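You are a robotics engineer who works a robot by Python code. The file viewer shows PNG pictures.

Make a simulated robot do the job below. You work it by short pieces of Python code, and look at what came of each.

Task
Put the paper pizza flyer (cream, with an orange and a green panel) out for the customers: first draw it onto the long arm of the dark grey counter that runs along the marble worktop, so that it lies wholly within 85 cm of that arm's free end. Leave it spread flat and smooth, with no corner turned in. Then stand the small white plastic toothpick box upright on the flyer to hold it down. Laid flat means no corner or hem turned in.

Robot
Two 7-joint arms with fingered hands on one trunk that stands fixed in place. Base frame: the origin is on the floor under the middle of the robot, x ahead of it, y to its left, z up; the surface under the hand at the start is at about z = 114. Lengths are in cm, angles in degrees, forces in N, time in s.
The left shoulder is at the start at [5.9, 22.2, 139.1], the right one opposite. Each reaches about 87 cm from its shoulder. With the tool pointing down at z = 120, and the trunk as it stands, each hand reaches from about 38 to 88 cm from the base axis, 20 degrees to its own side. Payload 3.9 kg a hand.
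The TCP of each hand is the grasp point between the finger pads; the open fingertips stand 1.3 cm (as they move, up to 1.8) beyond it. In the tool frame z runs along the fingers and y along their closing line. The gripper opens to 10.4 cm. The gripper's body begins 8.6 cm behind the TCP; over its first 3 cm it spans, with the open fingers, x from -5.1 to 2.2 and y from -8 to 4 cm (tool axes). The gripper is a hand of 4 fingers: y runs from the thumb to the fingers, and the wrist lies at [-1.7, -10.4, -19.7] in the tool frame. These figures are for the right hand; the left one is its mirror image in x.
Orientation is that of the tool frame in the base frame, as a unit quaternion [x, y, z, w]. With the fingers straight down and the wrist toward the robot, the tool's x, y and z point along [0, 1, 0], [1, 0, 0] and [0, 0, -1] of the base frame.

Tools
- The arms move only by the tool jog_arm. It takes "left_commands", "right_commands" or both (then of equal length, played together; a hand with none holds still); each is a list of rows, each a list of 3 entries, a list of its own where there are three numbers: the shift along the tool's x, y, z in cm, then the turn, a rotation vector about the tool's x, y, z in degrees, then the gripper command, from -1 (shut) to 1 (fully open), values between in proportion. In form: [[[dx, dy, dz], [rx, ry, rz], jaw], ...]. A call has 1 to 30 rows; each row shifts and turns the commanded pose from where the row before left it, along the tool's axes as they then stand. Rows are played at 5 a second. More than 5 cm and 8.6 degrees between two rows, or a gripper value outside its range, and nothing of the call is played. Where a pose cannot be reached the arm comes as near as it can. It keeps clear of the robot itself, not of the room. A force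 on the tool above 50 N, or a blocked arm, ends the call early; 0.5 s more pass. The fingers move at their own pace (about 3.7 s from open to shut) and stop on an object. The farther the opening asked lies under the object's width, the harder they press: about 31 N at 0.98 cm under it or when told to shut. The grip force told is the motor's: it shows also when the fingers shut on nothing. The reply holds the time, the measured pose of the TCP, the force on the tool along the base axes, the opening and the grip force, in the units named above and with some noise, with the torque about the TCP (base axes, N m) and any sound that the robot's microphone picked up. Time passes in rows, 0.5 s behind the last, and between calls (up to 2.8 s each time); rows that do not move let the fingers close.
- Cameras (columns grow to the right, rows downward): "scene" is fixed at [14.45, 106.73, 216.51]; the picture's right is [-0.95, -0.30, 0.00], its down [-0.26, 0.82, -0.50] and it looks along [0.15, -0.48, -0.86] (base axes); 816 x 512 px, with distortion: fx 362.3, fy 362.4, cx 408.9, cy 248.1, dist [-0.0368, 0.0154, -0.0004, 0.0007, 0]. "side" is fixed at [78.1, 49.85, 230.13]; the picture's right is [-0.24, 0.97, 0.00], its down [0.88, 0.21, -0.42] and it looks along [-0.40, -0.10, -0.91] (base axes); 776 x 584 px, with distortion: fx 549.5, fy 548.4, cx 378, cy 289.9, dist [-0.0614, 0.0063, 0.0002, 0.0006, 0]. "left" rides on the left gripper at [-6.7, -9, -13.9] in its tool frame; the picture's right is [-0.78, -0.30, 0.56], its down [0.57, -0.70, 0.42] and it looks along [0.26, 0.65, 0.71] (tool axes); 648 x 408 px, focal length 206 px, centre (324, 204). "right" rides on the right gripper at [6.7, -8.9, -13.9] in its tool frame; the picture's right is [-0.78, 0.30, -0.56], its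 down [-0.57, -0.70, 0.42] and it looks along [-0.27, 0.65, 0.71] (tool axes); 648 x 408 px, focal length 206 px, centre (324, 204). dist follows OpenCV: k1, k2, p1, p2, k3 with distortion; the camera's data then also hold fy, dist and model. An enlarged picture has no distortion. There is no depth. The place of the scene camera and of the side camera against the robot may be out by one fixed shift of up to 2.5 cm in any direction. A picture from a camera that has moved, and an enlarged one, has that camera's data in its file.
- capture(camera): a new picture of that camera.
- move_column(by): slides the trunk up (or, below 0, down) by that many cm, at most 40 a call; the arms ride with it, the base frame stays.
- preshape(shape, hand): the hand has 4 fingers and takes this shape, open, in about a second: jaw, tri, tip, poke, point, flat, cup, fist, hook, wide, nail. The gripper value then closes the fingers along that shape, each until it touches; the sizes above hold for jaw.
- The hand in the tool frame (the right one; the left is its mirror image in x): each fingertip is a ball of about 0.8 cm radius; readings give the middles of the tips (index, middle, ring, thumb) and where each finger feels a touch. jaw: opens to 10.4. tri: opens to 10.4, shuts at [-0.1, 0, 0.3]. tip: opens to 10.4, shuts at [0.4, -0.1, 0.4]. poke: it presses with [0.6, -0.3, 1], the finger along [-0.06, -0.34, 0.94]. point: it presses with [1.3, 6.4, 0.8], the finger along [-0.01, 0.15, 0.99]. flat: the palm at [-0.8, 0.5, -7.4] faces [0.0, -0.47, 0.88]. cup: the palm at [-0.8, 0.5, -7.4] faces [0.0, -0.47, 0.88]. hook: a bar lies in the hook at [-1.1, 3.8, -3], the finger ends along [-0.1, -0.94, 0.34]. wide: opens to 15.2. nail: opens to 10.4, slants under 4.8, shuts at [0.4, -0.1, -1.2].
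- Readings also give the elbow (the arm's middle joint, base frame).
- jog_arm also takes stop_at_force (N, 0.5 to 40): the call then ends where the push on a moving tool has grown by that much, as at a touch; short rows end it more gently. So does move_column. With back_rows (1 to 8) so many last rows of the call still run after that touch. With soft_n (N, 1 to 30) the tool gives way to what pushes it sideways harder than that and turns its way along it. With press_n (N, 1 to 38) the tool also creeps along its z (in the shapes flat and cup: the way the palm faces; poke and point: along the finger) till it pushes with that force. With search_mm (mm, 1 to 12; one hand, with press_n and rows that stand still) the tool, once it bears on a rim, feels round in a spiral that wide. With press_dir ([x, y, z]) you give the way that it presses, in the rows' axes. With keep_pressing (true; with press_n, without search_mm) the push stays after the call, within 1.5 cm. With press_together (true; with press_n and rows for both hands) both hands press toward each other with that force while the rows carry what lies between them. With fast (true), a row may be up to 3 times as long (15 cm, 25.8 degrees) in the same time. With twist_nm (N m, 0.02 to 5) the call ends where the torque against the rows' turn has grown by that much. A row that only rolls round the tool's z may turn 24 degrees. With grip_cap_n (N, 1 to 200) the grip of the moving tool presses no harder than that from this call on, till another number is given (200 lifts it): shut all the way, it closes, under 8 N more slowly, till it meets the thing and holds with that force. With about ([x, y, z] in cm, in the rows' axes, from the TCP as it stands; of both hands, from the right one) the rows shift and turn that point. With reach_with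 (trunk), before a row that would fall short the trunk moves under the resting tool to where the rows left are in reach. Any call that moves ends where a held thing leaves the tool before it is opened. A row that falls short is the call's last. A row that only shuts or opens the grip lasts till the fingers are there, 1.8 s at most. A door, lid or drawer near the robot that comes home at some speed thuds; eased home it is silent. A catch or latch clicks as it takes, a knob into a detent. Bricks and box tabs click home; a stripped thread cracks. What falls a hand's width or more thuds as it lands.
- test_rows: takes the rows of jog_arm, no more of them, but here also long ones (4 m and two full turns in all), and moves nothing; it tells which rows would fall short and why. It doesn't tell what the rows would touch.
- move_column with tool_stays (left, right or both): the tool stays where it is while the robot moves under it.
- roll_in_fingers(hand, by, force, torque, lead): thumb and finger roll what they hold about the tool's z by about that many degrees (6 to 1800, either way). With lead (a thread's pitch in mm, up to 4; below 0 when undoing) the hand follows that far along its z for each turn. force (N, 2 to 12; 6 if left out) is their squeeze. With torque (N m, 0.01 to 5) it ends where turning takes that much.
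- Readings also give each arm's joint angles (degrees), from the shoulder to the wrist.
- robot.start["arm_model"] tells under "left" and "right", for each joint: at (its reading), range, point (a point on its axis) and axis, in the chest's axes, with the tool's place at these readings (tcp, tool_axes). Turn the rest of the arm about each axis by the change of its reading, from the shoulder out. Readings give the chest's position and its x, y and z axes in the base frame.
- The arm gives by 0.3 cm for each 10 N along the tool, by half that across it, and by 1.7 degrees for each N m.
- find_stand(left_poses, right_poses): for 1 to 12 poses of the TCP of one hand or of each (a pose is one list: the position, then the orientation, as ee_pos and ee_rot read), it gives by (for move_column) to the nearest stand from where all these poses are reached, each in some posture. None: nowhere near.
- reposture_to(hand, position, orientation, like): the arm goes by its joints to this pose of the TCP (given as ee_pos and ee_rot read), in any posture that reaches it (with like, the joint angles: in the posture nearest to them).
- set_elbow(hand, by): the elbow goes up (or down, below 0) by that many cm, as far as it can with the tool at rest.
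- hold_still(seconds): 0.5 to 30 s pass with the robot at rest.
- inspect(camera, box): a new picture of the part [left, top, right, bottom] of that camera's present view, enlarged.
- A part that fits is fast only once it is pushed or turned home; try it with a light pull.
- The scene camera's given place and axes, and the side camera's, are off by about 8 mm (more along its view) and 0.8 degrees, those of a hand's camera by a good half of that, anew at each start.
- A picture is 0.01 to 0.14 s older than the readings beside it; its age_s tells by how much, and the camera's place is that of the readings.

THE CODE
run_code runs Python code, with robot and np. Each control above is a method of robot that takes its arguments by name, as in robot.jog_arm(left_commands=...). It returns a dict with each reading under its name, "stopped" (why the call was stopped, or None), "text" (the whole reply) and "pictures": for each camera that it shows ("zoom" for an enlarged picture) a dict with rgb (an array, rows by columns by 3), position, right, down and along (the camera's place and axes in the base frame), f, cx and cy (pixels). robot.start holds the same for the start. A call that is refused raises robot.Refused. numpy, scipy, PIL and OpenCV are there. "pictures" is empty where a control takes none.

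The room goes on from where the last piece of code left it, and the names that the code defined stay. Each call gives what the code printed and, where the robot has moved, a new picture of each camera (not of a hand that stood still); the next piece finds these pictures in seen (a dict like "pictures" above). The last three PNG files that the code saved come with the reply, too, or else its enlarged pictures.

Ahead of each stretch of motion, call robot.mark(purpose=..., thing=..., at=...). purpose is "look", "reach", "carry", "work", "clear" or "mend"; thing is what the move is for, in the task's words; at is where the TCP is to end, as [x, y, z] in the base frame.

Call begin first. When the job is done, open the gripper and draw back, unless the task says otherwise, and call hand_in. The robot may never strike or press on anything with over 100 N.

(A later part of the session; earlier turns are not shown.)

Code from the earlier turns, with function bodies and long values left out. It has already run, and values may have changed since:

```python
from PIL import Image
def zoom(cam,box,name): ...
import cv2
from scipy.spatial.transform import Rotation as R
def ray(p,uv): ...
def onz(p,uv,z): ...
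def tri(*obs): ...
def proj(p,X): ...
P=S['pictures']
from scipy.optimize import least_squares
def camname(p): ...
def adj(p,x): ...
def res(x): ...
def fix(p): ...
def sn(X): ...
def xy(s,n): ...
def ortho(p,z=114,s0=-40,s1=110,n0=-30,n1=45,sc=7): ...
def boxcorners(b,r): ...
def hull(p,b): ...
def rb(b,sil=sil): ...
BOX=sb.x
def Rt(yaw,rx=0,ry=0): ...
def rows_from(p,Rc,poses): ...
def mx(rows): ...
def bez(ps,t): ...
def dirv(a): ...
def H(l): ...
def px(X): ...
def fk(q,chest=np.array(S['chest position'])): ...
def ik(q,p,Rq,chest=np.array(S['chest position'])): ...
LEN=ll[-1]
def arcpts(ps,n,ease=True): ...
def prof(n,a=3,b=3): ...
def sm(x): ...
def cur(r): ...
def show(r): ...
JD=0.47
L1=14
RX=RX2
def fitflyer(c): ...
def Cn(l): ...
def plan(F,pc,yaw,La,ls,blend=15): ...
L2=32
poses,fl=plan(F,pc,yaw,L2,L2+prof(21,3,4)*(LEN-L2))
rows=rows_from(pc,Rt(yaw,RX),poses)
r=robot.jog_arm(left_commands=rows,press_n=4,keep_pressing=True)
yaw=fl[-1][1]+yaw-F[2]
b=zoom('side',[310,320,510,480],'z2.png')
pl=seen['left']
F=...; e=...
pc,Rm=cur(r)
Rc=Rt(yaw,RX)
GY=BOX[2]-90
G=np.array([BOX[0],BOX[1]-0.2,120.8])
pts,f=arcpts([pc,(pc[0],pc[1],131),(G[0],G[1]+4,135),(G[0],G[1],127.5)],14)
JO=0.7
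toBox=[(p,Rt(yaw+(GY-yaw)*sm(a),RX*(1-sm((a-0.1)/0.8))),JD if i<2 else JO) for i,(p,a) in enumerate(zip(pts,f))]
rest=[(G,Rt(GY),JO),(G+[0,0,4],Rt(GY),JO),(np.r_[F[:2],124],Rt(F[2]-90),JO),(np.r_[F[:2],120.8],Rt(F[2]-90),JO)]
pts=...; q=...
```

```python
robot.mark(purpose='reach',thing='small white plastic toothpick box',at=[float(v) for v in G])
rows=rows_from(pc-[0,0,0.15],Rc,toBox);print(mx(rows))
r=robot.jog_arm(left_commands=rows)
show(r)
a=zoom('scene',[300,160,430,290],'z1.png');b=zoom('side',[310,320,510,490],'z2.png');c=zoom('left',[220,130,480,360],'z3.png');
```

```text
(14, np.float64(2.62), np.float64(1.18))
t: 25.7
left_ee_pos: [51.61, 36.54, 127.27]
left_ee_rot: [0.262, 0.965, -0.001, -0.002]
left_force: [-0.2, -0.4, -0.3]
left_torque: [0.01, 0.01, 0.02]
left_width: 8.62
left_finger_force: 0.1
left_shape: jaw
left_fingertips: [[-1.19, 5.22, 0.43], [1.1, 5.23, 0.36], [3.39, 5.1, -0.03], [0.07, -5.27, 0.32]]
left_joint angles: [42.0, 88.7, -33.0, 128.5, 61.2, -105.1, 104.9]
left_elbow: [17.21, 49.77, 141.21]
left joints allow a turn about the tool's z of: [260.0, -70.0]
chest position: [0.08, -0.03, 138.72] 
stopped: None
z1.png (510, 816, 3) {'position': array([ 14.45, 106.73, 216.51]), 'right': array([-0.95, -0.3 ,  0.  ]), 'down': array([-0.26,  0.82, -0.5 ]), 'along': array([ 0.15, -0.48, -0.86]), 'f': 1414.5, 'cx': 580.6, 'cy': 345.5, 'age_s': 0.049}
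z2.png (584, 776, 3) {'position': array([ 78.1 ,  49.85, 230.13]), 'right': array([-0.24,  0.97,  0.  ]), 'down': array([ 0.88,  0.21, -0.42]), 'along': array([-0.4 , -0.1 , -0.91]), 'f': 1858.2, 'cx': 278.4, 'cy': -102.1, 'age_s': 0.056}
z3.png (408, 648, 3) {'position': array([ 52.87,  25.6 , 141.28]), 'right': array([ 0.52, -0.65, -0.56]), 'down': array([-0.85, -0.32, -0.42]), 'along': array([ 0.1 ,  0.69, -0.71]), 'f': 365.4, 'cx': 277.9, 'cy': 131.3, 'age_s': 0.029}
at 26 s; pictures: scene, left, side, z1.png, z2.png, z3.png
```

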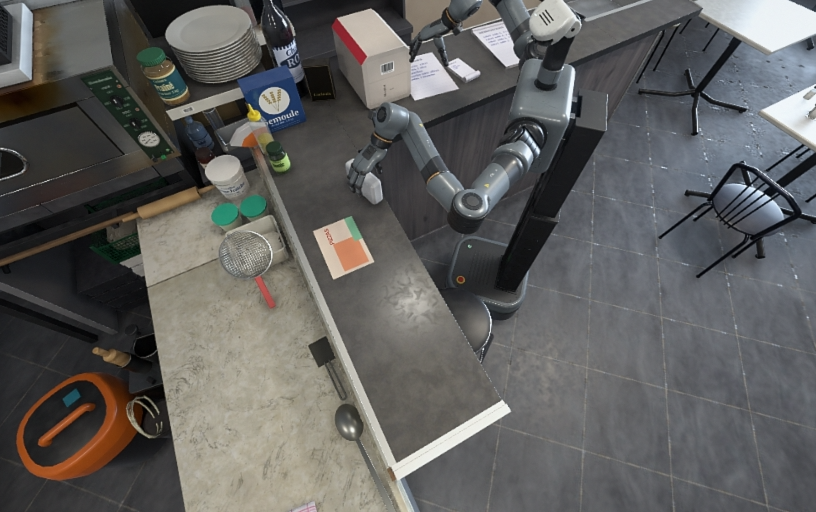

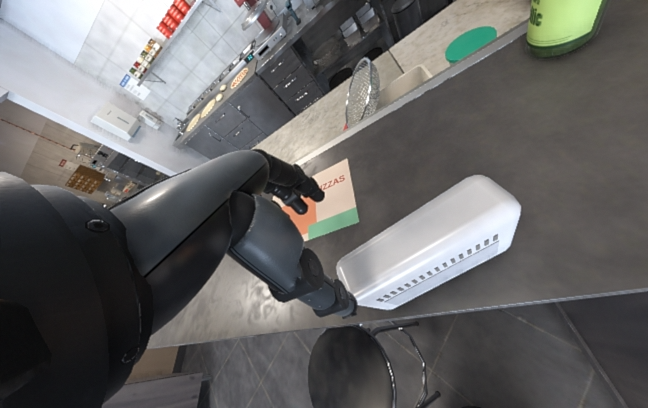

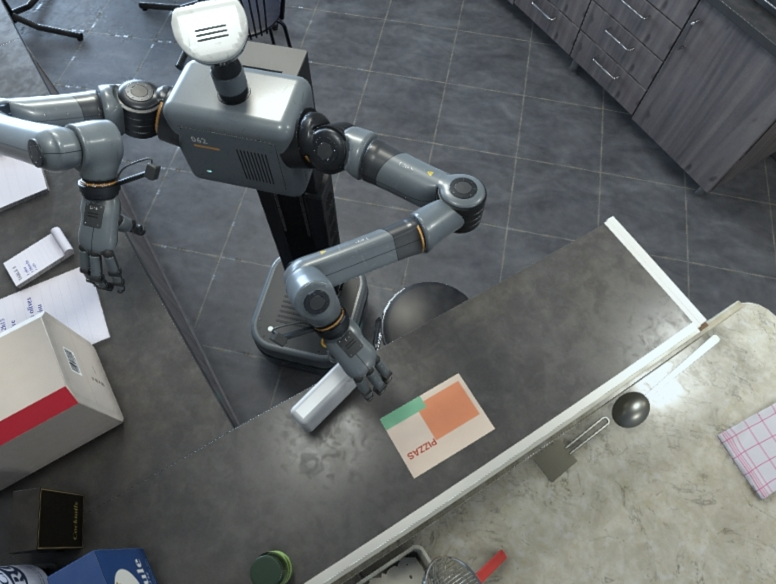

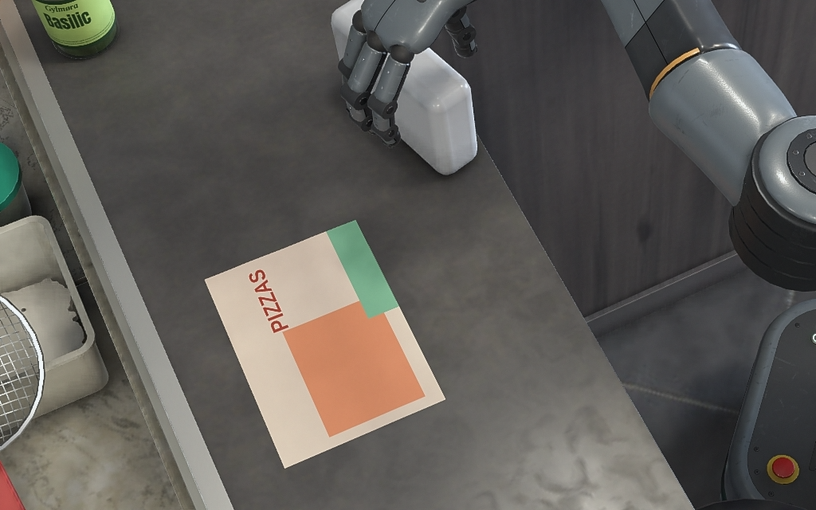

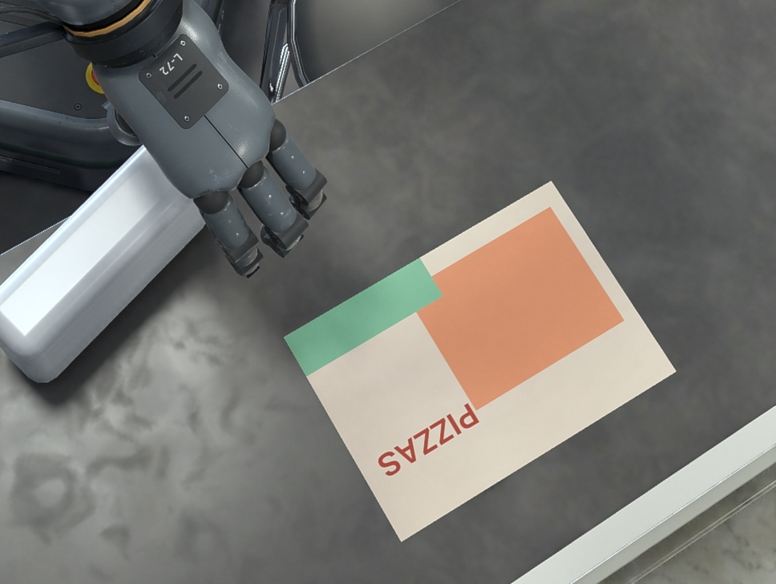

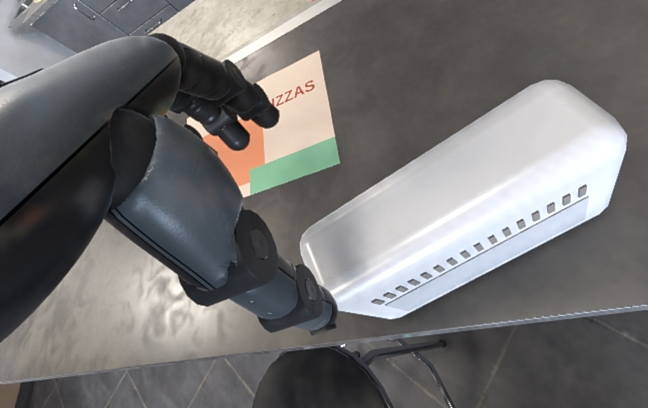

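```python
b2=zoom('side',[270,340,400,450],'z1.png')
pr=robot.capture(camera='right')['pictures']['right'];Image.fromarray(pr['rgb']).save('z2.png')
def fitbox(sils,x0):
    def f(x):
        bb=np.r_[x,BOX[3:]];out=[]
        for p,pts in sils:
            h=hull(p,bb);out+=[cv2.pointPolygonTest(h,(float(u),float(v)),True)*np.linalg.norm(p['position']-[x[0],x[1],119])/p['f'] for u,v in pts]
        return np.array(out)
    s=least_squares(f,x0,diff_step=1e-3);return s.x,np.round(s.fun,2)
sl=(c,[(303,235),(400,170),(530,86),(560,80),(600,106),(626,135),(608,205),(500,265),(400,319),(360,316)])
sa=(fix(a),[(332,20),(345,3),(465,78),(476,150),(447,174),(410,146)])
sb_=(fix(b),[(0,288),(70,218),(140,148),(10,359),(42,382),(120,314),(200,234)])
print(fitbox([sl],[56,31,150]));print(fitbox([sa,sb_],[56,31,150]))
B2,e=fitbox([sl,sa,sb_],[56,31,150]);print(B2,e,sn(B2[:2]))
print([sn(q) for q in boxcorners(np.r_[B2,BOX[3:]],0)[::2]])
F,e=fitflyer([('A',onz(fix(b),(284,339),114)),('B',onz(fix(b),(552,181),114)),('C',onz(fix(b),(676,371),114)),('D',onz(fix(b),(401,542),114)),('A',onz(fix(a),(355,220),114)),('B',onz(fix(a),(445,400),114)),('C',onz(fix(a),(285,468),114)),('D',onz(fix(a),(205,280),114))]);print(F,e)
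print(onz(c,(340,163),114),onz(c,(319,51),114),F[:2]-10*dirv(F[2])+7*dirv(F[2]+90),F[:2]-10*dirv(F[2])-7*dirv(F[2]+90))
```

```text
z1.png (584, 776, 3) {'position': array([ 78.1 ,  49.85, 230.13]), 'right': array([-0.24,  0.97,  0.  ]), 'down': array([ 0.88,  0.21, -0.42]), 'along': array([-0.4 , -0.1 , -0.91]), 'f': 2879.5, 'cx': 615.2, 'cy': -263.4, 'age_s': 0.056}
(array([ 55.76,  31.72, 151.01]), array([-0.09, -0.07,  0.03,  0.01, -0.12,  0.08, -0.07, -0.02, -0.01,
       -0.1 ]))
(array([ 55.98,  31.38, 149.66]), array([ 0.1 , -0.1 , -0.21,  0.01,  0.12,  0.04,  0.14,  0.06, -0.03,
        0.02,  0.18, -0.15, -0.17]))
[ 55.81  31.65 151.26] [-0.17 -0.11  0.02  0.1   0.01  0.22 -0.01  0.02  0.05 -0.08  0.15 -0.33
 -0.18  0.19  0.33  0.12 -0.18 -0.09 -0.01 -0.25  0.09  0.02 -0.19] [20.02  5.03]
[array([13.59,  9.32]), array([12.3 ,  5.26]), array([27.75,  4.81]), array([26.46,  0.75])]
[ 54.87  55.24 133.65] 0.10376131957495716
[ 56.46  43.51 114.  ] [ 66.5   53.09 114.  ] [56.71 43.17] [66.84 52.84]
at 26 s; pictures: z1.png, z2.png
```

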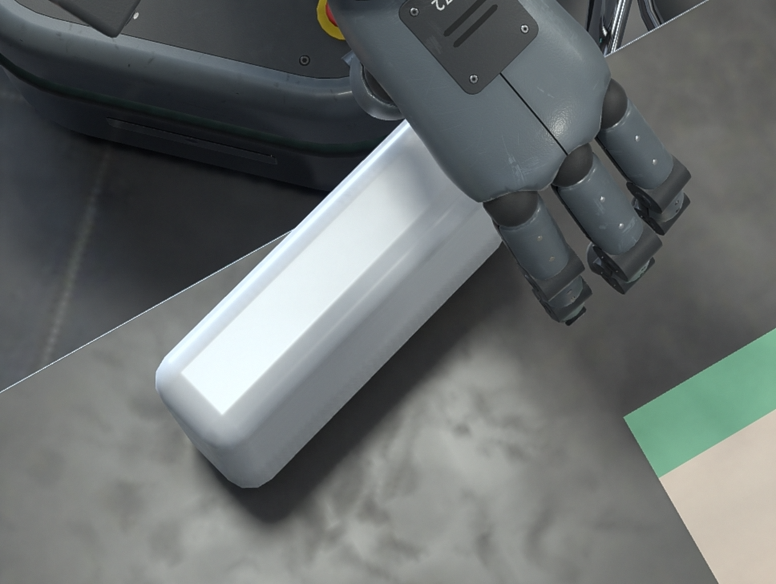

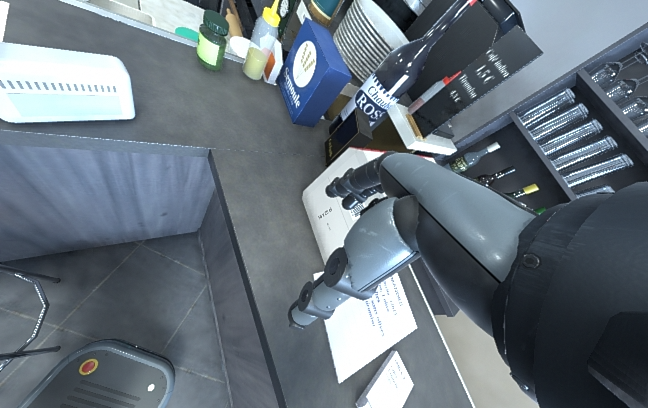

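```python
pc,Rm=cur(r)
GY2=60.8;G=np.array([55.8,31.68,120.9])
pts,f=arcpts([pc,(G[0],G[1],127.6),(G[0],G[1],126.5),G],9)
JO=0.6
poses=[(p,Rt(GY+(GY2-GY)*a),JO) for p,a in zip(pts,f)]
rows=rows_from(pc,Rm,poses);print(mx(rows))
t=robot.test_rows(left_commands=rows)['text'];print(t)
if t.startswith('every'):
    robot.mark(purpose='reach',thing='small white plastic toothpick box',at=[float(v) for v in G])
    r=robot.jog_arm(left_commands=rows);show(r)
    def overlay(p,bb,name):
        im=p['rgb'].copy();cv2.polylines(im,[np.round(hull(p,bb)).astype(np.int32)],True,(255,0,0),1);Image.fromarray(im).save(name)
    overlay(robot.inspect(camera='left',box=[200,100,480,340])['pictures']['zoom'],np.r_[B2,BOX[3:]],'z1.png')
    overlay(fix(robot.inspect(camera='scene',box=[320,130,420,220])['pictures']['zoom']),np.r_[B2,BOX[3:]],'z2.png')
```

```text
(9, np.float64(1.63), np.float64(0.36))
every row is in reach
left fingertips at the last pose, as now bent (base frame): [[59.3, 35.5, 120.6], [57.3, 36.6, 120.6], [55.3, 37.7, 121.0], [53.2, 26.9, 120.7]]
t: 27.8
left_ee_pos: [55.65, 31.59, 120.88]
left_ee_rot: [0.252, 0.968, -0.001, 0.002]
left_force: [0.1, 1.1, -1.1]
left_torque: [0.01, -0.01, -0.02]
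left_width: 8.21
left_finger_force: 0.1
left_shape: jaw
left_fingertips: [[-1.14, 4.89, 0.43], [1.09, 5.03, 0.39], [3.41, 4.98, 0.03], [-0.04, -5.12, 0.26]]
left_joint angles: [51.8, 75.6, -51.2, 121.6, 52.0, -105.2, 112.3]
left_elbow: [23.35, 47.25, 137.41]
left joints allow a turn about the tool's z of: [270.0, -60.0]
chest position: [0.09, -0.0, 138.7] 
stopped: None
at 28 s; pictures: scene, left, side, z1.png, z2.png
```

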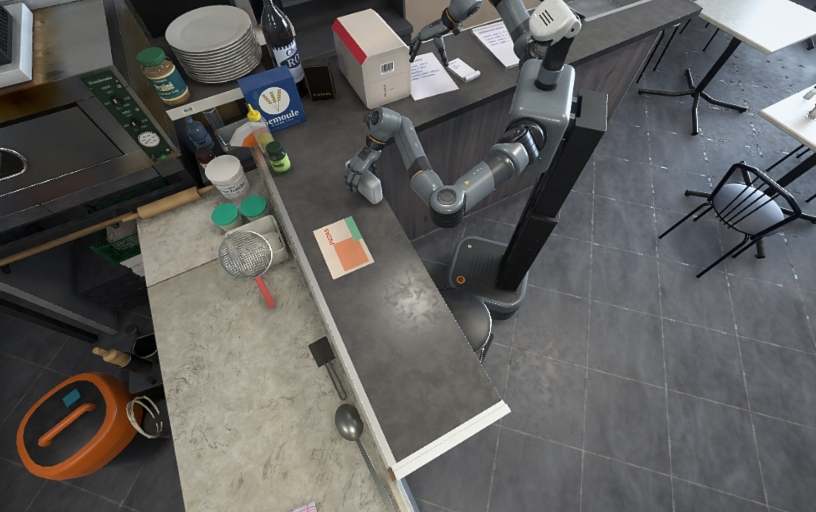

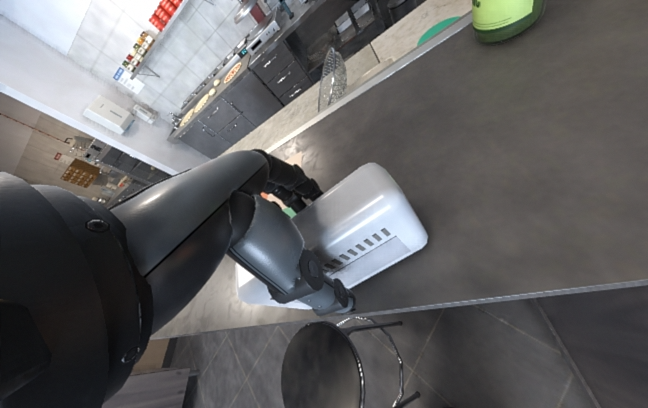

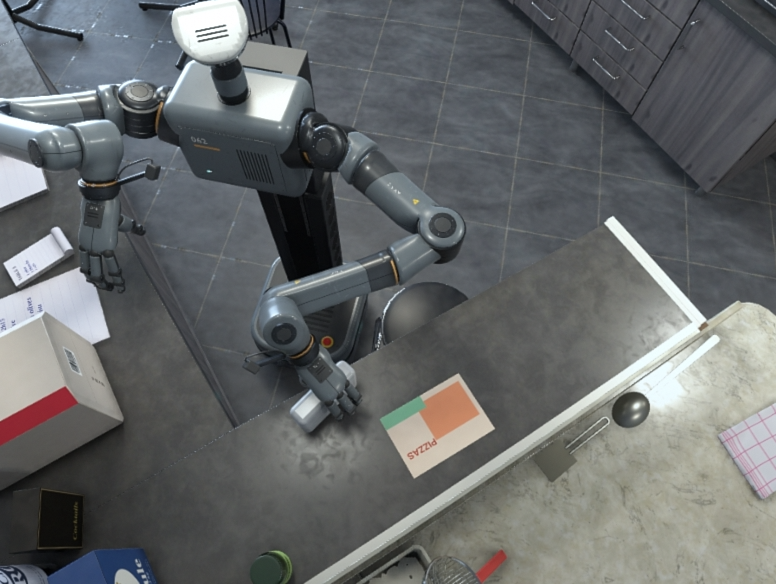

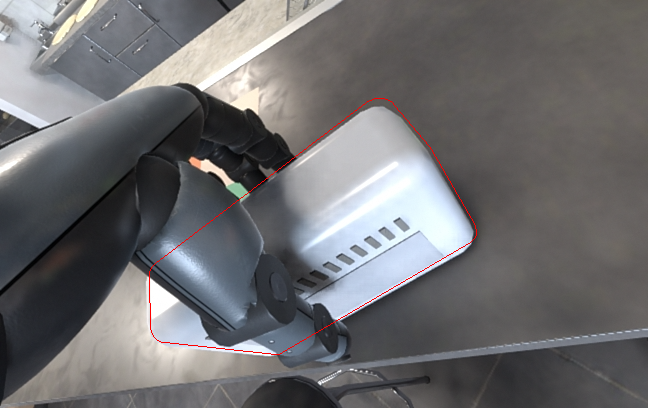

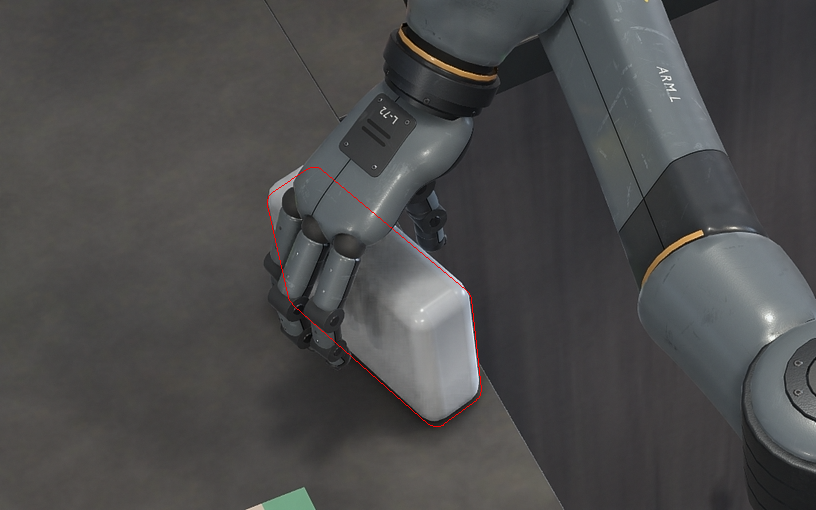

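```python
r=robot.jog_arm(left_commands=[[[0,0,0],[0,0,0],-1]]*2,grip_cap_n=14);show(r)
overlay(robot.inspect(camera='left',box=[200,100,480,340])['pictures']['zoom'],np.r_[B2,BOX[3:]],'z1.png')
overlay(fix(robot.inspect(camera='scene',box=[320,130,420,220])['pictures']['zoom']),np.r_[B2,BOX[3:]],'z2.png')
```

```text
t: 30.1
left_ee_pos: [55.68, 31.58, 120.9]
left_ee_rot: [0.252, 0.968, -0.001, 0.002]
left_force: [0.1, 0.7, -0.1]
left_mean force: [-0.05, -0.04, 0.19]
left_torque: [0.02, 0.01, -0.01]
left_width: 3.98
left_finger_force: 13.7
left_shape: jaw
left_fingertips: [[-0.9, 2.63, 0.36], [1.11, 2.63, 0.24], [3.21, 2.76, -0.03], [-0.01, -3.05, 0.32]]
left_touch: [[-0.9, 2.16, 0.44], [1.17, 2.09, 0.32], [3.17, 2.09, -0.01], [0.02, -2.42, 0.3]]
left_joint angles: [51.8, 75.6, -51.2, 121.5, 52.0, -105.2, 112.2]
left_elbow: [23.35, 47.25, 137.41]
left joints allow a turn about the tool's z of: [270.0, -60.0]
chest position: [0.09, -0.03, 138.7] 
stopped: None
at 30 s; pictures: scene, left, side, z1.png, z2.png
```

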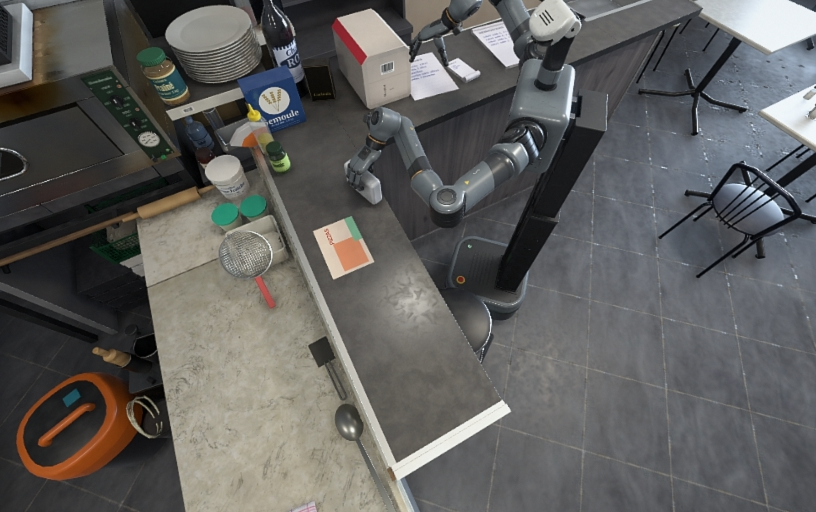

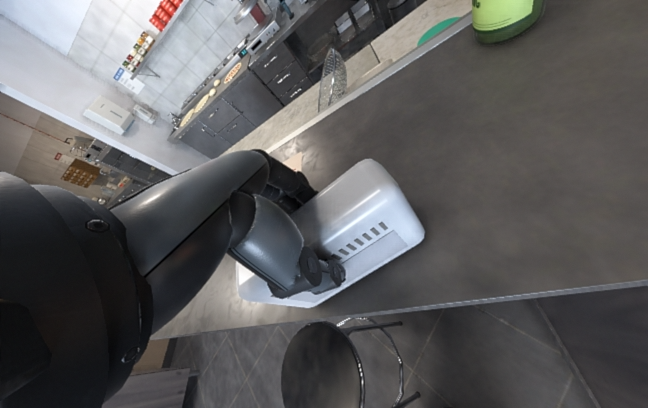

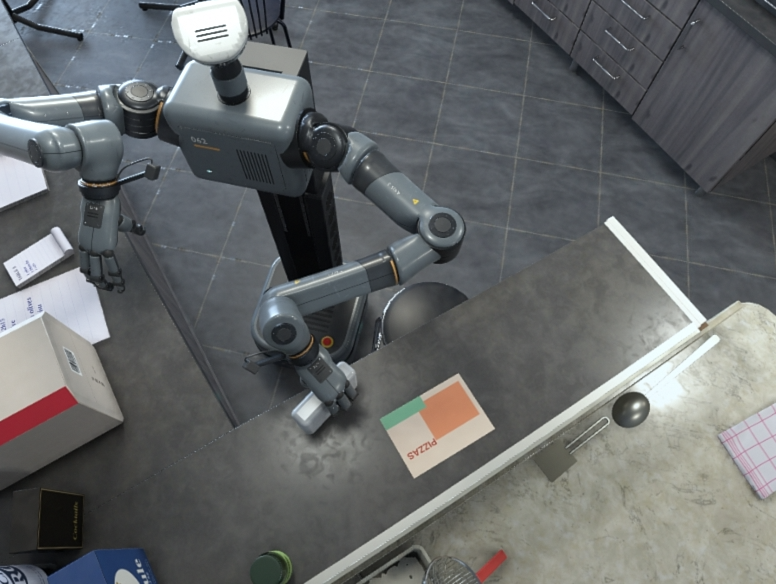

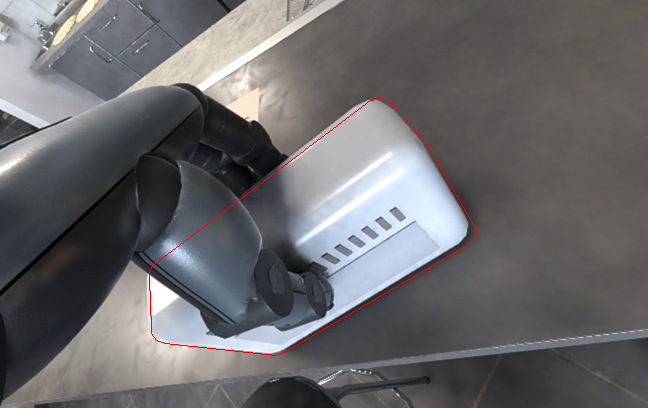

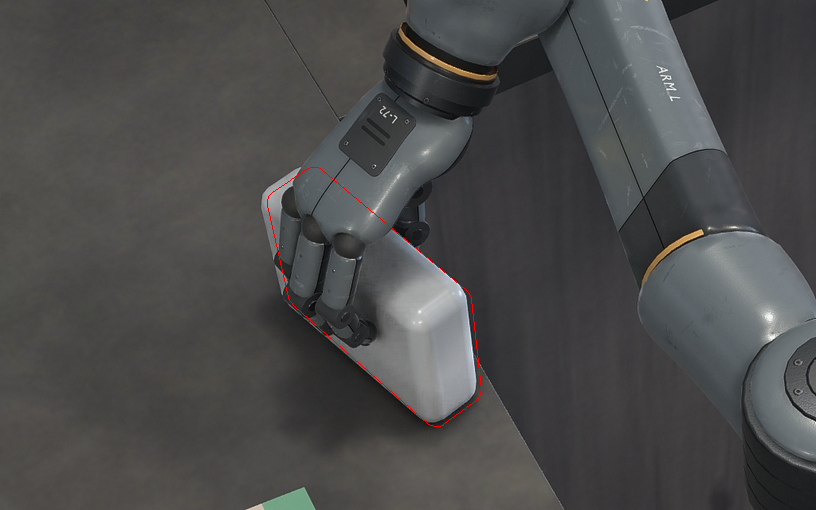

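```python
pc,Rm=cur(r);ZG=pc[2]
T=np.array([54.85,55.35,ZG+0.1])
pts,f=arcpts([pc,pc+[0,0.5,7.5],T+[0,-1.5,7],T+[0,0,2.2]],15)
poses=[(p,R.from_euler('z',-18.3*sm(a),degrees=True)*Rm,-1) for p,a in zip(pts,f)]
rows=rows_from(pc,Rm,poses);print(mx(rows))
t=robot.test_rows(left_commands=rows)['text'];print(t)
if t.startswith('every'):
    robot.mark(purpose='carry',thing='small white plastic toothpick box',at=[float(v) for v in T])
    r=robot.jog_arm(left_commands=rows);show(r)
    c=zoom('left',[200,100,480,340],'z1.png');a=zoom('scene',[290,180,400,290],'z2.png');b=zoom('side',[360,350,520,490],'z3.png')
```

```text
(15, np.float64(2.09), np.float64(2.11))
every row is in reach
left fingertips at the last pose, as now bent (base frame): [[57.4, 56.5, 122.9], [56.1, 58.0, 123.0], [54.7, 59.5, 123.3], [52.6, 53.3, 123.0]]
t: 33.9
left_ee_pos: [54.75, 55.41, 123.13]
left_ee_rot: [0.401, 0.916, -0.001, 0.003]
left_force: [0.3, -0.8, -0.2]
left_torque: [0.03, -0.01, 0.0]
left_width: 3.91
left_finger_force: 14.1
left_shape: jaw
left_fingertips: [[-0.89, 2.55, 0.46], [1.04, 2.75, 0.39], [3.21, 2.76, -0.03], [0.12, -3.03, 0.35]]
left_touch: [[-0.95, 2.04, 0.45], [1.06, 2.19, 0.34], [3.13, 2.06, 0.06], [0.07, -2.35, 0.32]]
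left_joint angles: [35.3, 107.9, -45.7, 107.4, 68.4, -58.0, 71.2]
left_elbow: [10.89, 50.09, 147.63]
left joints allow a turn about the tool's z of: [130.0, -130.0]
chest position: [0.08, -0.01, 138.72] 
stopped: None
z1.png (408, 648, 3) {'position': array([ 52.72,  44.58, 137.15]), 'right': array([ 0.31, -0.77, -0.55]), 'down': array([-0.9 , -0.06, -0.43]), 'along': array([ 0.3 ,  0.63, -0.71]), 'f': 350.1, 'cx': 296.8, 'cy': 176.8, 'age_s': 0.05}
z2.png (510, 816, 3) {'position': array([ 14.45, 106.73, 216.51]), 'right': array([-0.95, -0.3 ,  0.  ]), 'down': array([-0.26,  0.82, -0.5 ]), 'along': array([ 0.15, -0.48, -0.86]), 'f': 1671.4, 'cx': 704.3, 'cy': 315.7, 'age_s': 0.037}
z3.png (584, 776, 3) {'position': array([ 78.1 ,  49.85, 230.13]), 'right': array([-0.24,  0.97,  0.  ]), 'down': array([ 0.88,  0.21, -0.42]), 'along': array([-0.4 , -0.1 , -0.91]), 'f': 2249.1, 'cx': 131.1, 'cy': -246.7, 'age_s': 0.044}
at 34 s; pictures: scene, left, side, z1.png, z2.png, z3.png
```

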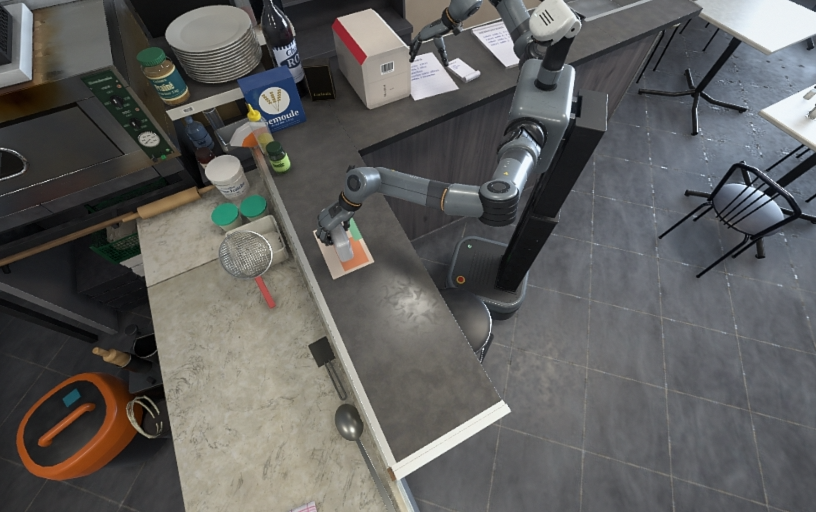

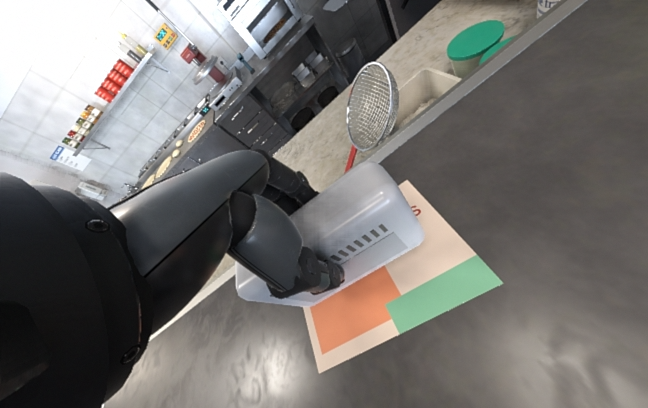

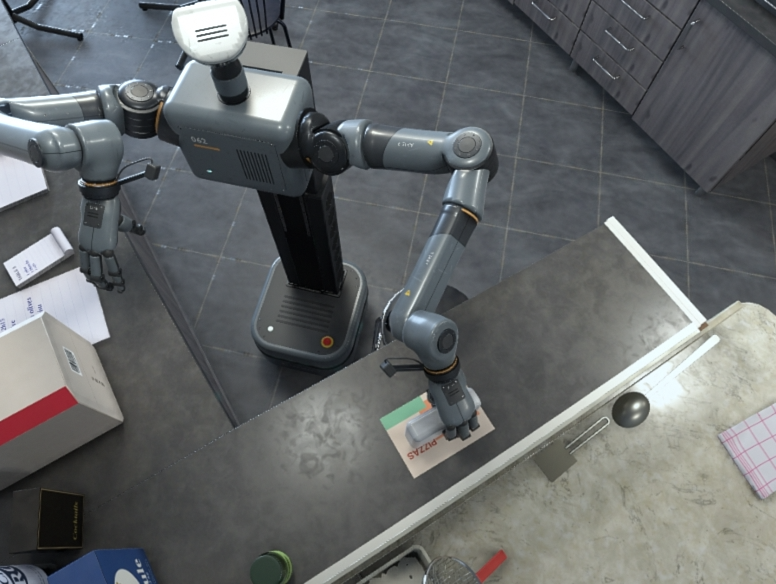

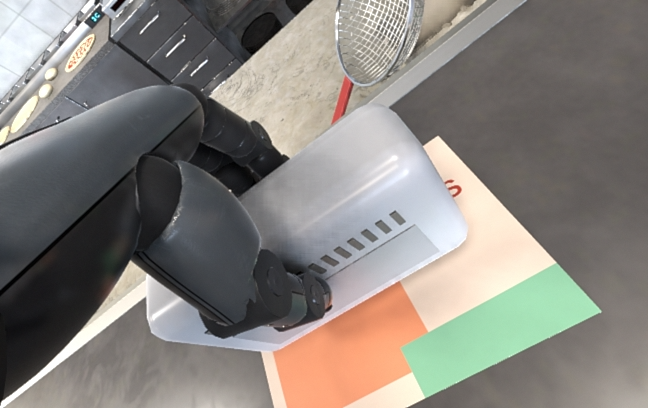

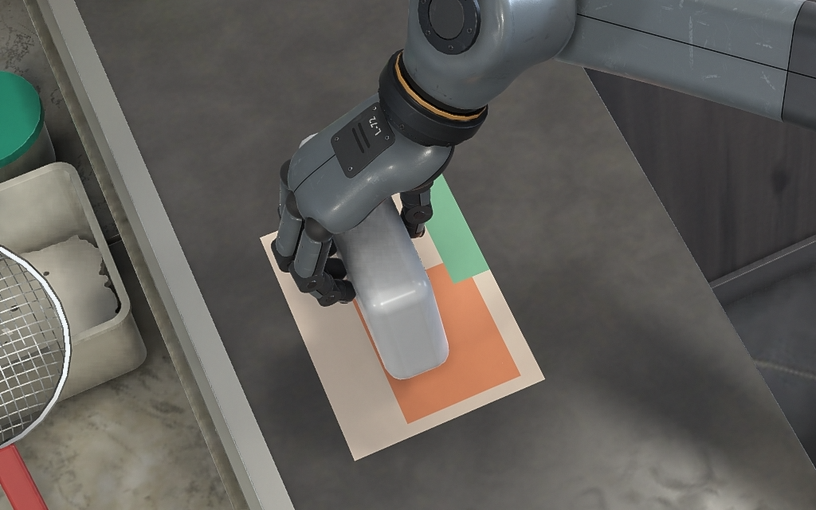

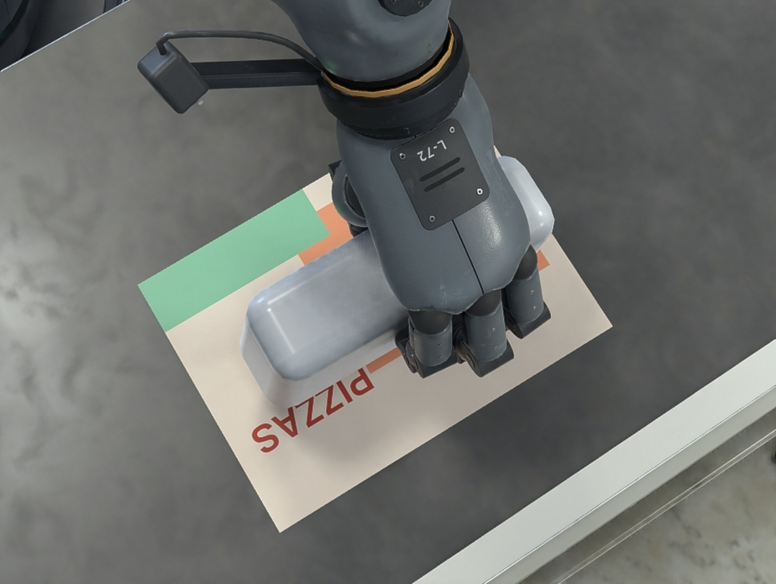

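```python
pc,Rm=cur(r)
poses=[(np.r_[pc[:2],z],Rm,-1) for z in [122.65,122.15,121.75,121.45,121.25,121.1,120.95,120.8,120.68]]
r=robot.jog_arm(left_commands=rows_from(pc,Rm,poses),stop_at_force=2.5);show(r)
c=zoom('left',[200,110,520,400],'z1.png');a=zoom('scene',[300,200,390,290],'z2.png')
```

```text
t: 37.2
left_ee_pos: [54.89, 55.34, 120.93]
left_ee_rot: [0.401, 0.916, -0.002, 0.002]
left_force: [0.2, -0.7, -0.3]
left_torque: [0.0, 0.04, -0.05]
left_width: 3.95
left_finger_force: 13.8
left_shape: jaw
left_fingertips: [[-0.88, 2.71, 0.39], [1.04, 2.75, 0.39], [3.23, 2.79, 0.06], [0.0, -3.0, 0.25]]
left_touch: [[-0.93, 2.22, 0.38], [1.14, 2.18, 0.36], [3.21, 2.14, 0.08], [0.04, -2.39, 0.18]]
left_joint angles: [33.6, 106.4, -46.8, 107.3, 65.4, -56.2, 73.4]
left_elbow: [11.44, 50.06, 146.39]
left joints allow a turn about the tool's z of: [130.0, -130.0]
chest position: [0.1, -0.0, 138.72]
stopped in row 9 (left hand): the force on the tool changed by as much as was asked; the commanded pose now lies on the row's line, as far along as the tool got 
stopped: stopped in row 9 (left hand): the force on the tool changed by as much as was asked; the commanded pose now lies on the row's line, as far along as the tool got
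z1.png (408, 648, 3) {'position': array([ 52.9 ,  44.51, 134.87]), 'right': array([ 0.31, -0.77, -0.55]), 'down': array([-0.9 , -0.06, -0.43]), 'along': array([ 0.3 ,  0.63, -0.72]), 'f': 289.8, 'cx': 273.4, 'cy': 132.2, 'age_s': 0.022}
z2.png (510, 816, 3) {'position': array([ 14.45, 106.73, 216.51]), 'right': array([-0.95, -0.3 ,  0.  ]), 'down': array([-0.26,  0.82, -0.5 ]), 'along': array([ 0.15, -0.48, -0.86]), 'f': 2044.2, 'cx': 769.8, 'cy': 272.3, 'age_s': 0.043}
at 37 s; pictures: scene, left, side, z1.png, z2.png
```

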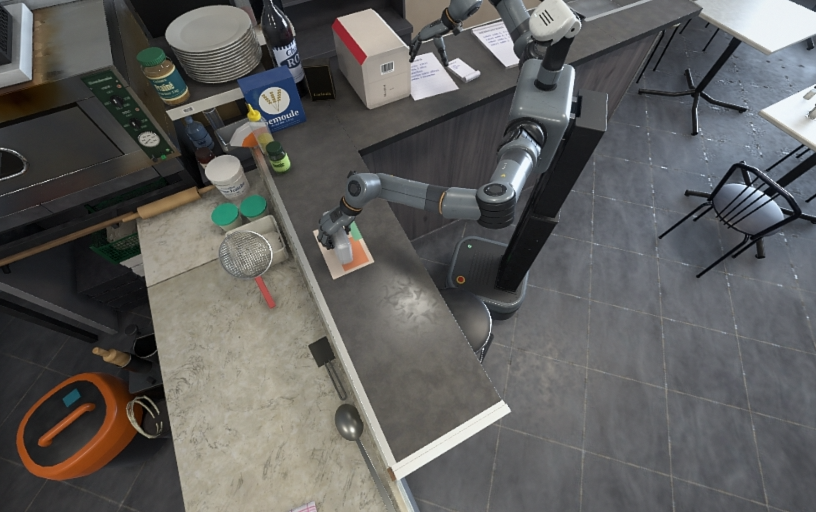

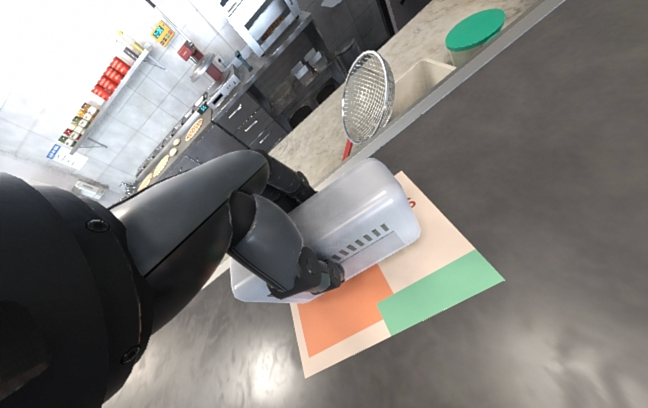

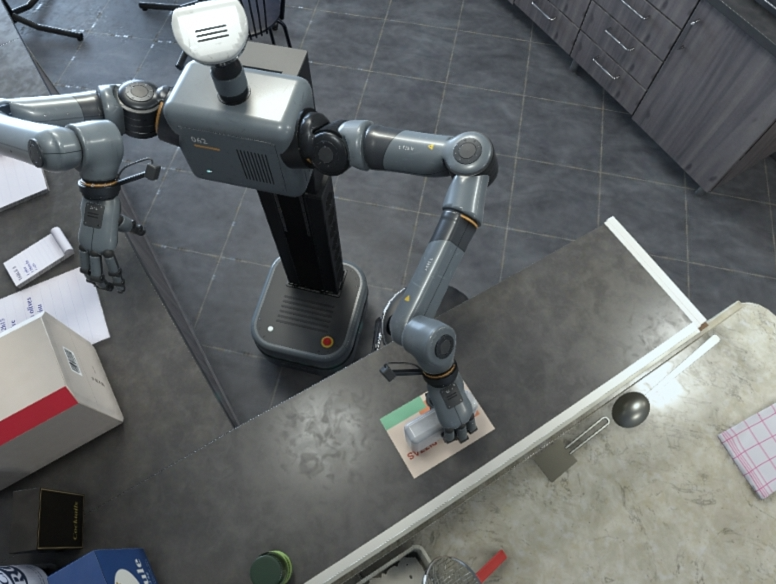

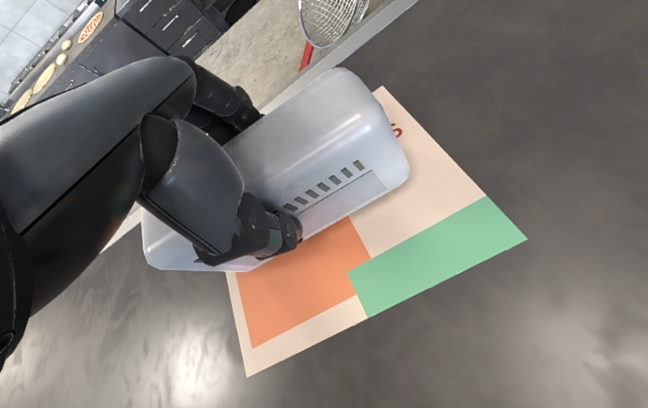

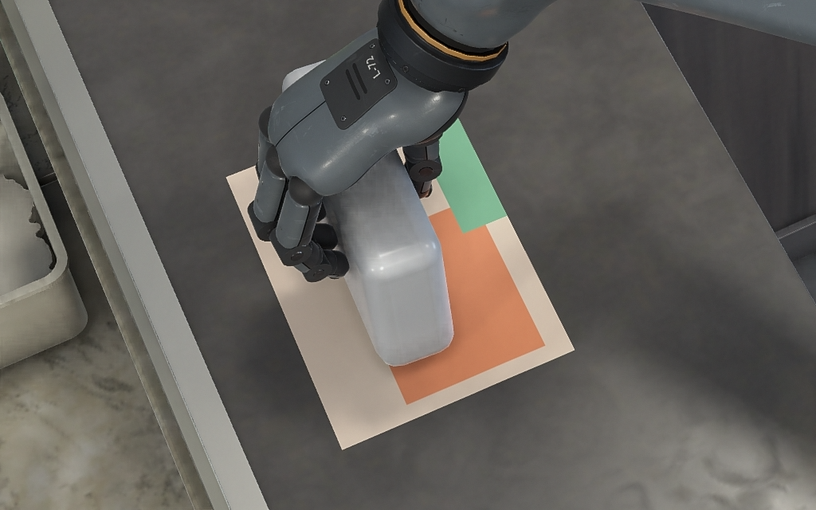

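```python
pc,Rm=cur(r)
E=np.array([44.,50.,135.])
pts,f=arcpts([pc,pc+[0,0,11],pc+[0,0,13.5],E],11)
poses=[(pc,Rm,0.55)]+[(p,R.from_euler('z',-12*sm((a-0.35)/0.65),degrees=True)*Rm,1.0) for p,a in zip(pts,f)]
for p,Rq,j in poses: print(p)
rows=rows_from(pc,Rm,poses);rows[0]=[[0,0,0],[0,0,0],0.55];print(mx(rows))
t=robot.test_rows(left_commands=rows)['text'];print(t)
if t.startswith('every'):
    robot.mark(purpose='clear',thing='small white plastic toothpick box',at=[float(v) for v in E])
    r=robot.jog_arm(left_commands=rows[:1]);print(r['left_width'],r['stopped'],r.get('left_touch'))
    if r['left_width']>6.5:
        r=robot.jog_arm(left_commands=rows[1:])
    show(r)
    c=zoom('left',[260,110,480,290],'z1.png');a=zoom('scene',[300,195,390,290],'z2.png');b=zoom('side',[360,350,520,490],'z3.png')
```

```text
[ 54.89  55.34 120.93]
[ 54.89  55.34 121.77]
[ 54.88  55.34 123.44]
[ 54.83  55.31 125.95]
[ 54.63  55.21 128.45]
[ 54.05  54.93 130.87]
[ 52.69  54.26 132.84]
[ 50.69  53.28 133.98]
[ 48.49  52.2  134.54]
[ 46.25  51.1  134.84]
[ 44.75  50.37 134.96]
[ 44.  50. 135.]
(12, np.float64(2.51), np.float64(2.98))
every row is in reach
left fingertips at the last pose, as now bent (base frame): [[46.7, 50.6, 134.7], [45.7, 52.3, 134.7], [44.7, 54.2, 135.0], [41.4, 48.4, 134.8]]
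8.06 None None
t: 41.2
left_ee_pos: [43.94, 49.92, 135.15]
left_ee_rot: [0.493, 0.87, -0.003, 0.003]
left_force: [0.5, 0.9, 0.1]
left_torque: [-0.01, 0.0, 0.02]
left_width: 9.44
left_finger_force: 0.0
left_shape: jaw
left_fingertips: [[-1.16, 5.88, 0.34], [1.12, 6.0, 0.4], [3.51, 5.94, -0.05], [-0.02, -6.05, 0.21]]
left_joint angles: [51.4, 140.1, -50.2, 128.3, 98.2, -52.7, 51.5]
left_elbow: [-0.64, 43.39, 156.62]
left joints allow a turn about the tool's z of: [140.0, -70.0]
chest position: [0.08, 0.02, 138.68] 
stopped: None
z1.png (408, 648, 3) {'position': array([ 39.8 ,  39.7 , 149.18]), 'right': array([ 0.14, -0.82, -0.55]), 'down': array([-0.9 ,  0.13, -0.43]), 'along': array([ 0.42,  0.55, -0.72]), 'f': 466.9, 'cx': 219.7, 'cy': 213.1, 'age_s': 0.034}
z2.png (510, 816, 3) {'position': array([ 14.45, 106.73, 216.51]), 'right': array([-0.95, -0.3 ,  0.  ]), 'down': array([-0.26,  0.82, -0.5 ]), 'along': array([ 0.15, -0.48, -0.86]), 'f': 1937.0, 'cx': 750.8, 'cy': 284.8, 'age_s': 0.048}
z3.png (584, 776, 3) {'position': array([ 78.1 ,  49.85, 230.13]), 'right': array([-0.24,  0.97,  0.  ]), 'down': array([ 0.88,  0.21, -0.42]), 'along': array([-0.4 , -0.1 , -0.91]), 'f': 2249.1, 'cx': 131.1, 'cy': -246.7, 'age_s': 0.028}
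at 42 s; pictures: scene, left, side, z1.png, z2.png, z3.png
```

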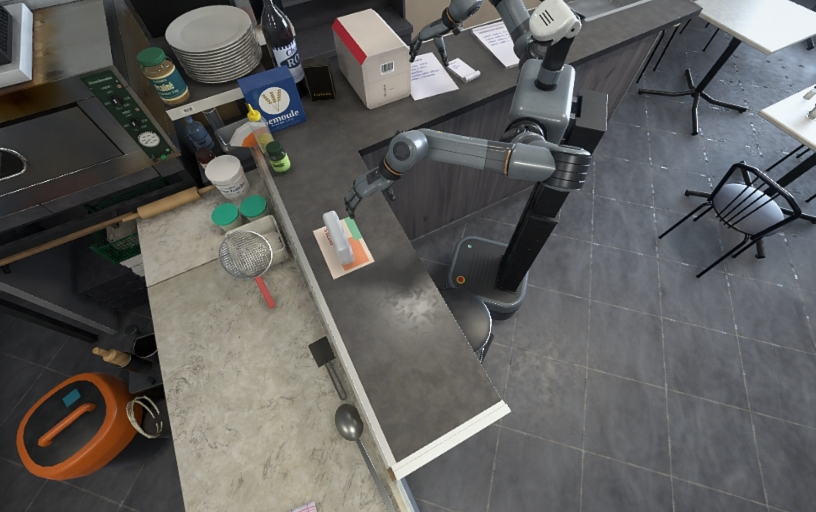

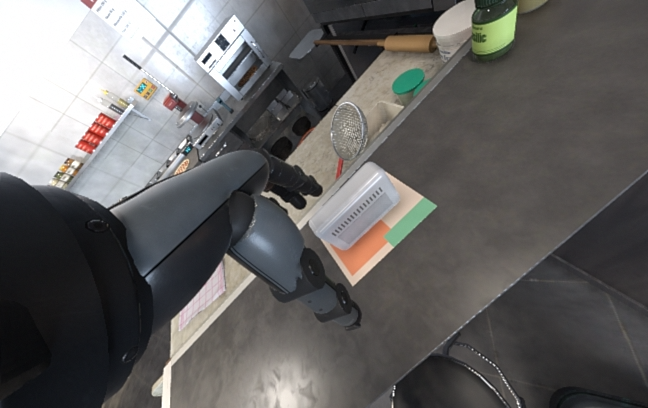

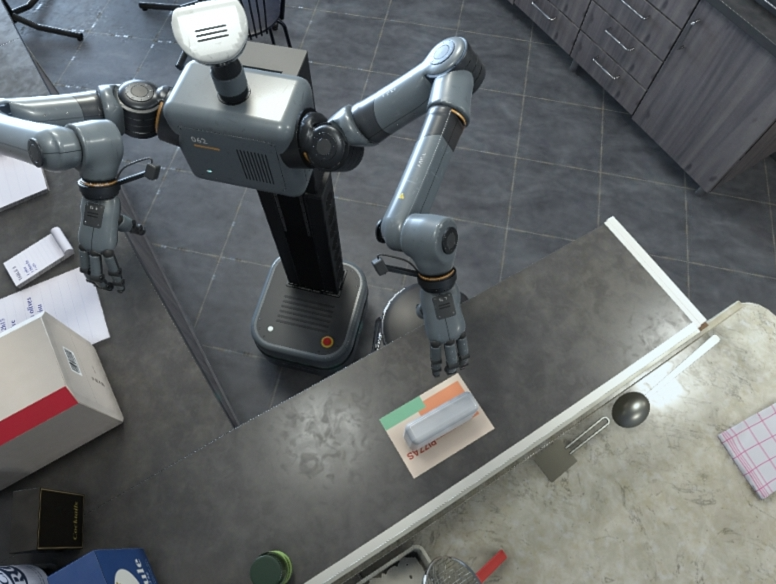

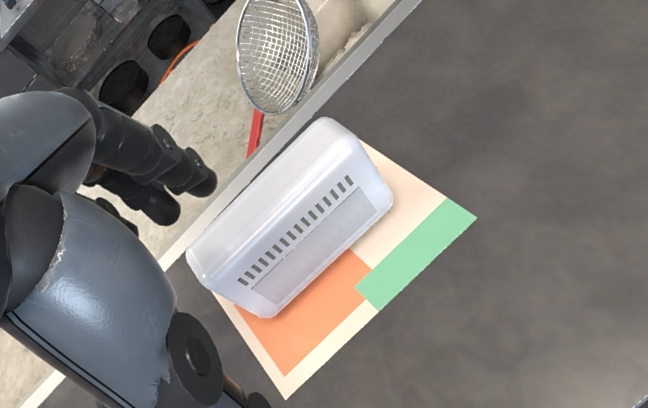

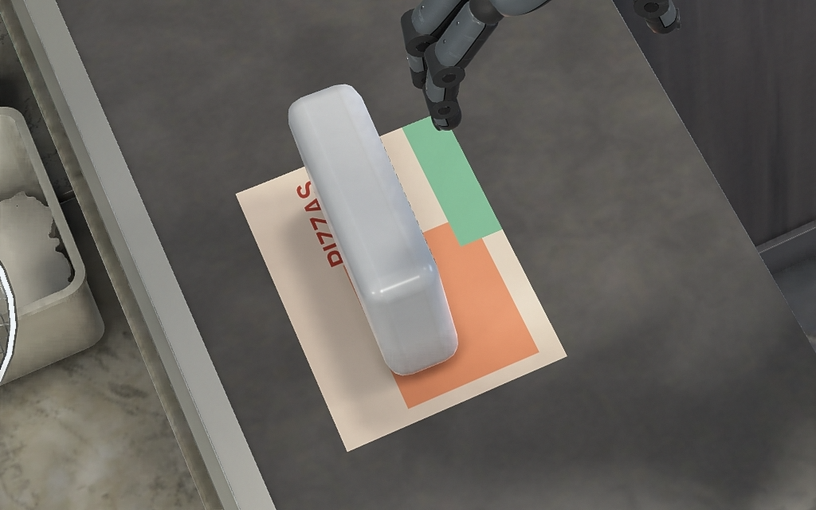

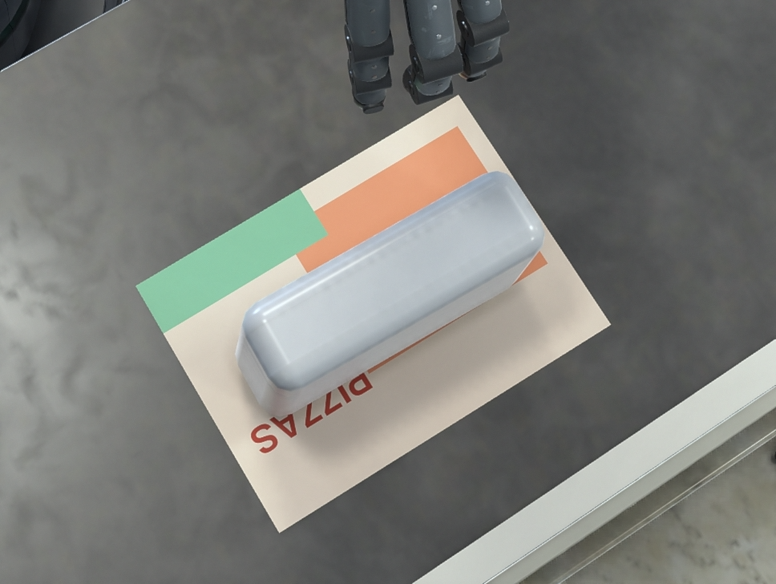

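```python
cs={k:onz(fix(b),uv,114) for k,uv in dict(A=(136,286),B=(459,95),C=(610,324),D=(279,533)).items()}
for k,v in cs.items(): print(k,v,sn(v),'from free end',round(104.5-sn(v)[0],1))
print([round(float(np.linalg.norm(cs[i]-cs[j])),2) for i,j in ['AB','BC','CD','DA','AC','BD']])
for cam in['scene','side']:
    now=robot.capture(camera=cam)['pictures'][cam]['rgb']
    d=np.abs(now.astype(int)-P[cam]['rgb'].astype(int)).clip(0,85)*3
    Image.fromarray(d.astype(np.uint8)).save('d_'+cam+'.png')
```

```text
A [ 56.74  43.12 114.  ] [27.69 13.62] from free end 76.8
B [ 42.88  57.52 114.  ] [47.67 13.52] from free end 56.8
C [ 52.95  67.13 114.  ] [47.69 27.44] from free end 56.8
D [ 66.84  52.79 114.  ] [27.72 27.6 ] from free end 76.8
[19.99, 13.93, 19.97, 13.98, 24.31, 24.42]
at 44 s; pictures: d_scene.png, d_side.png
```

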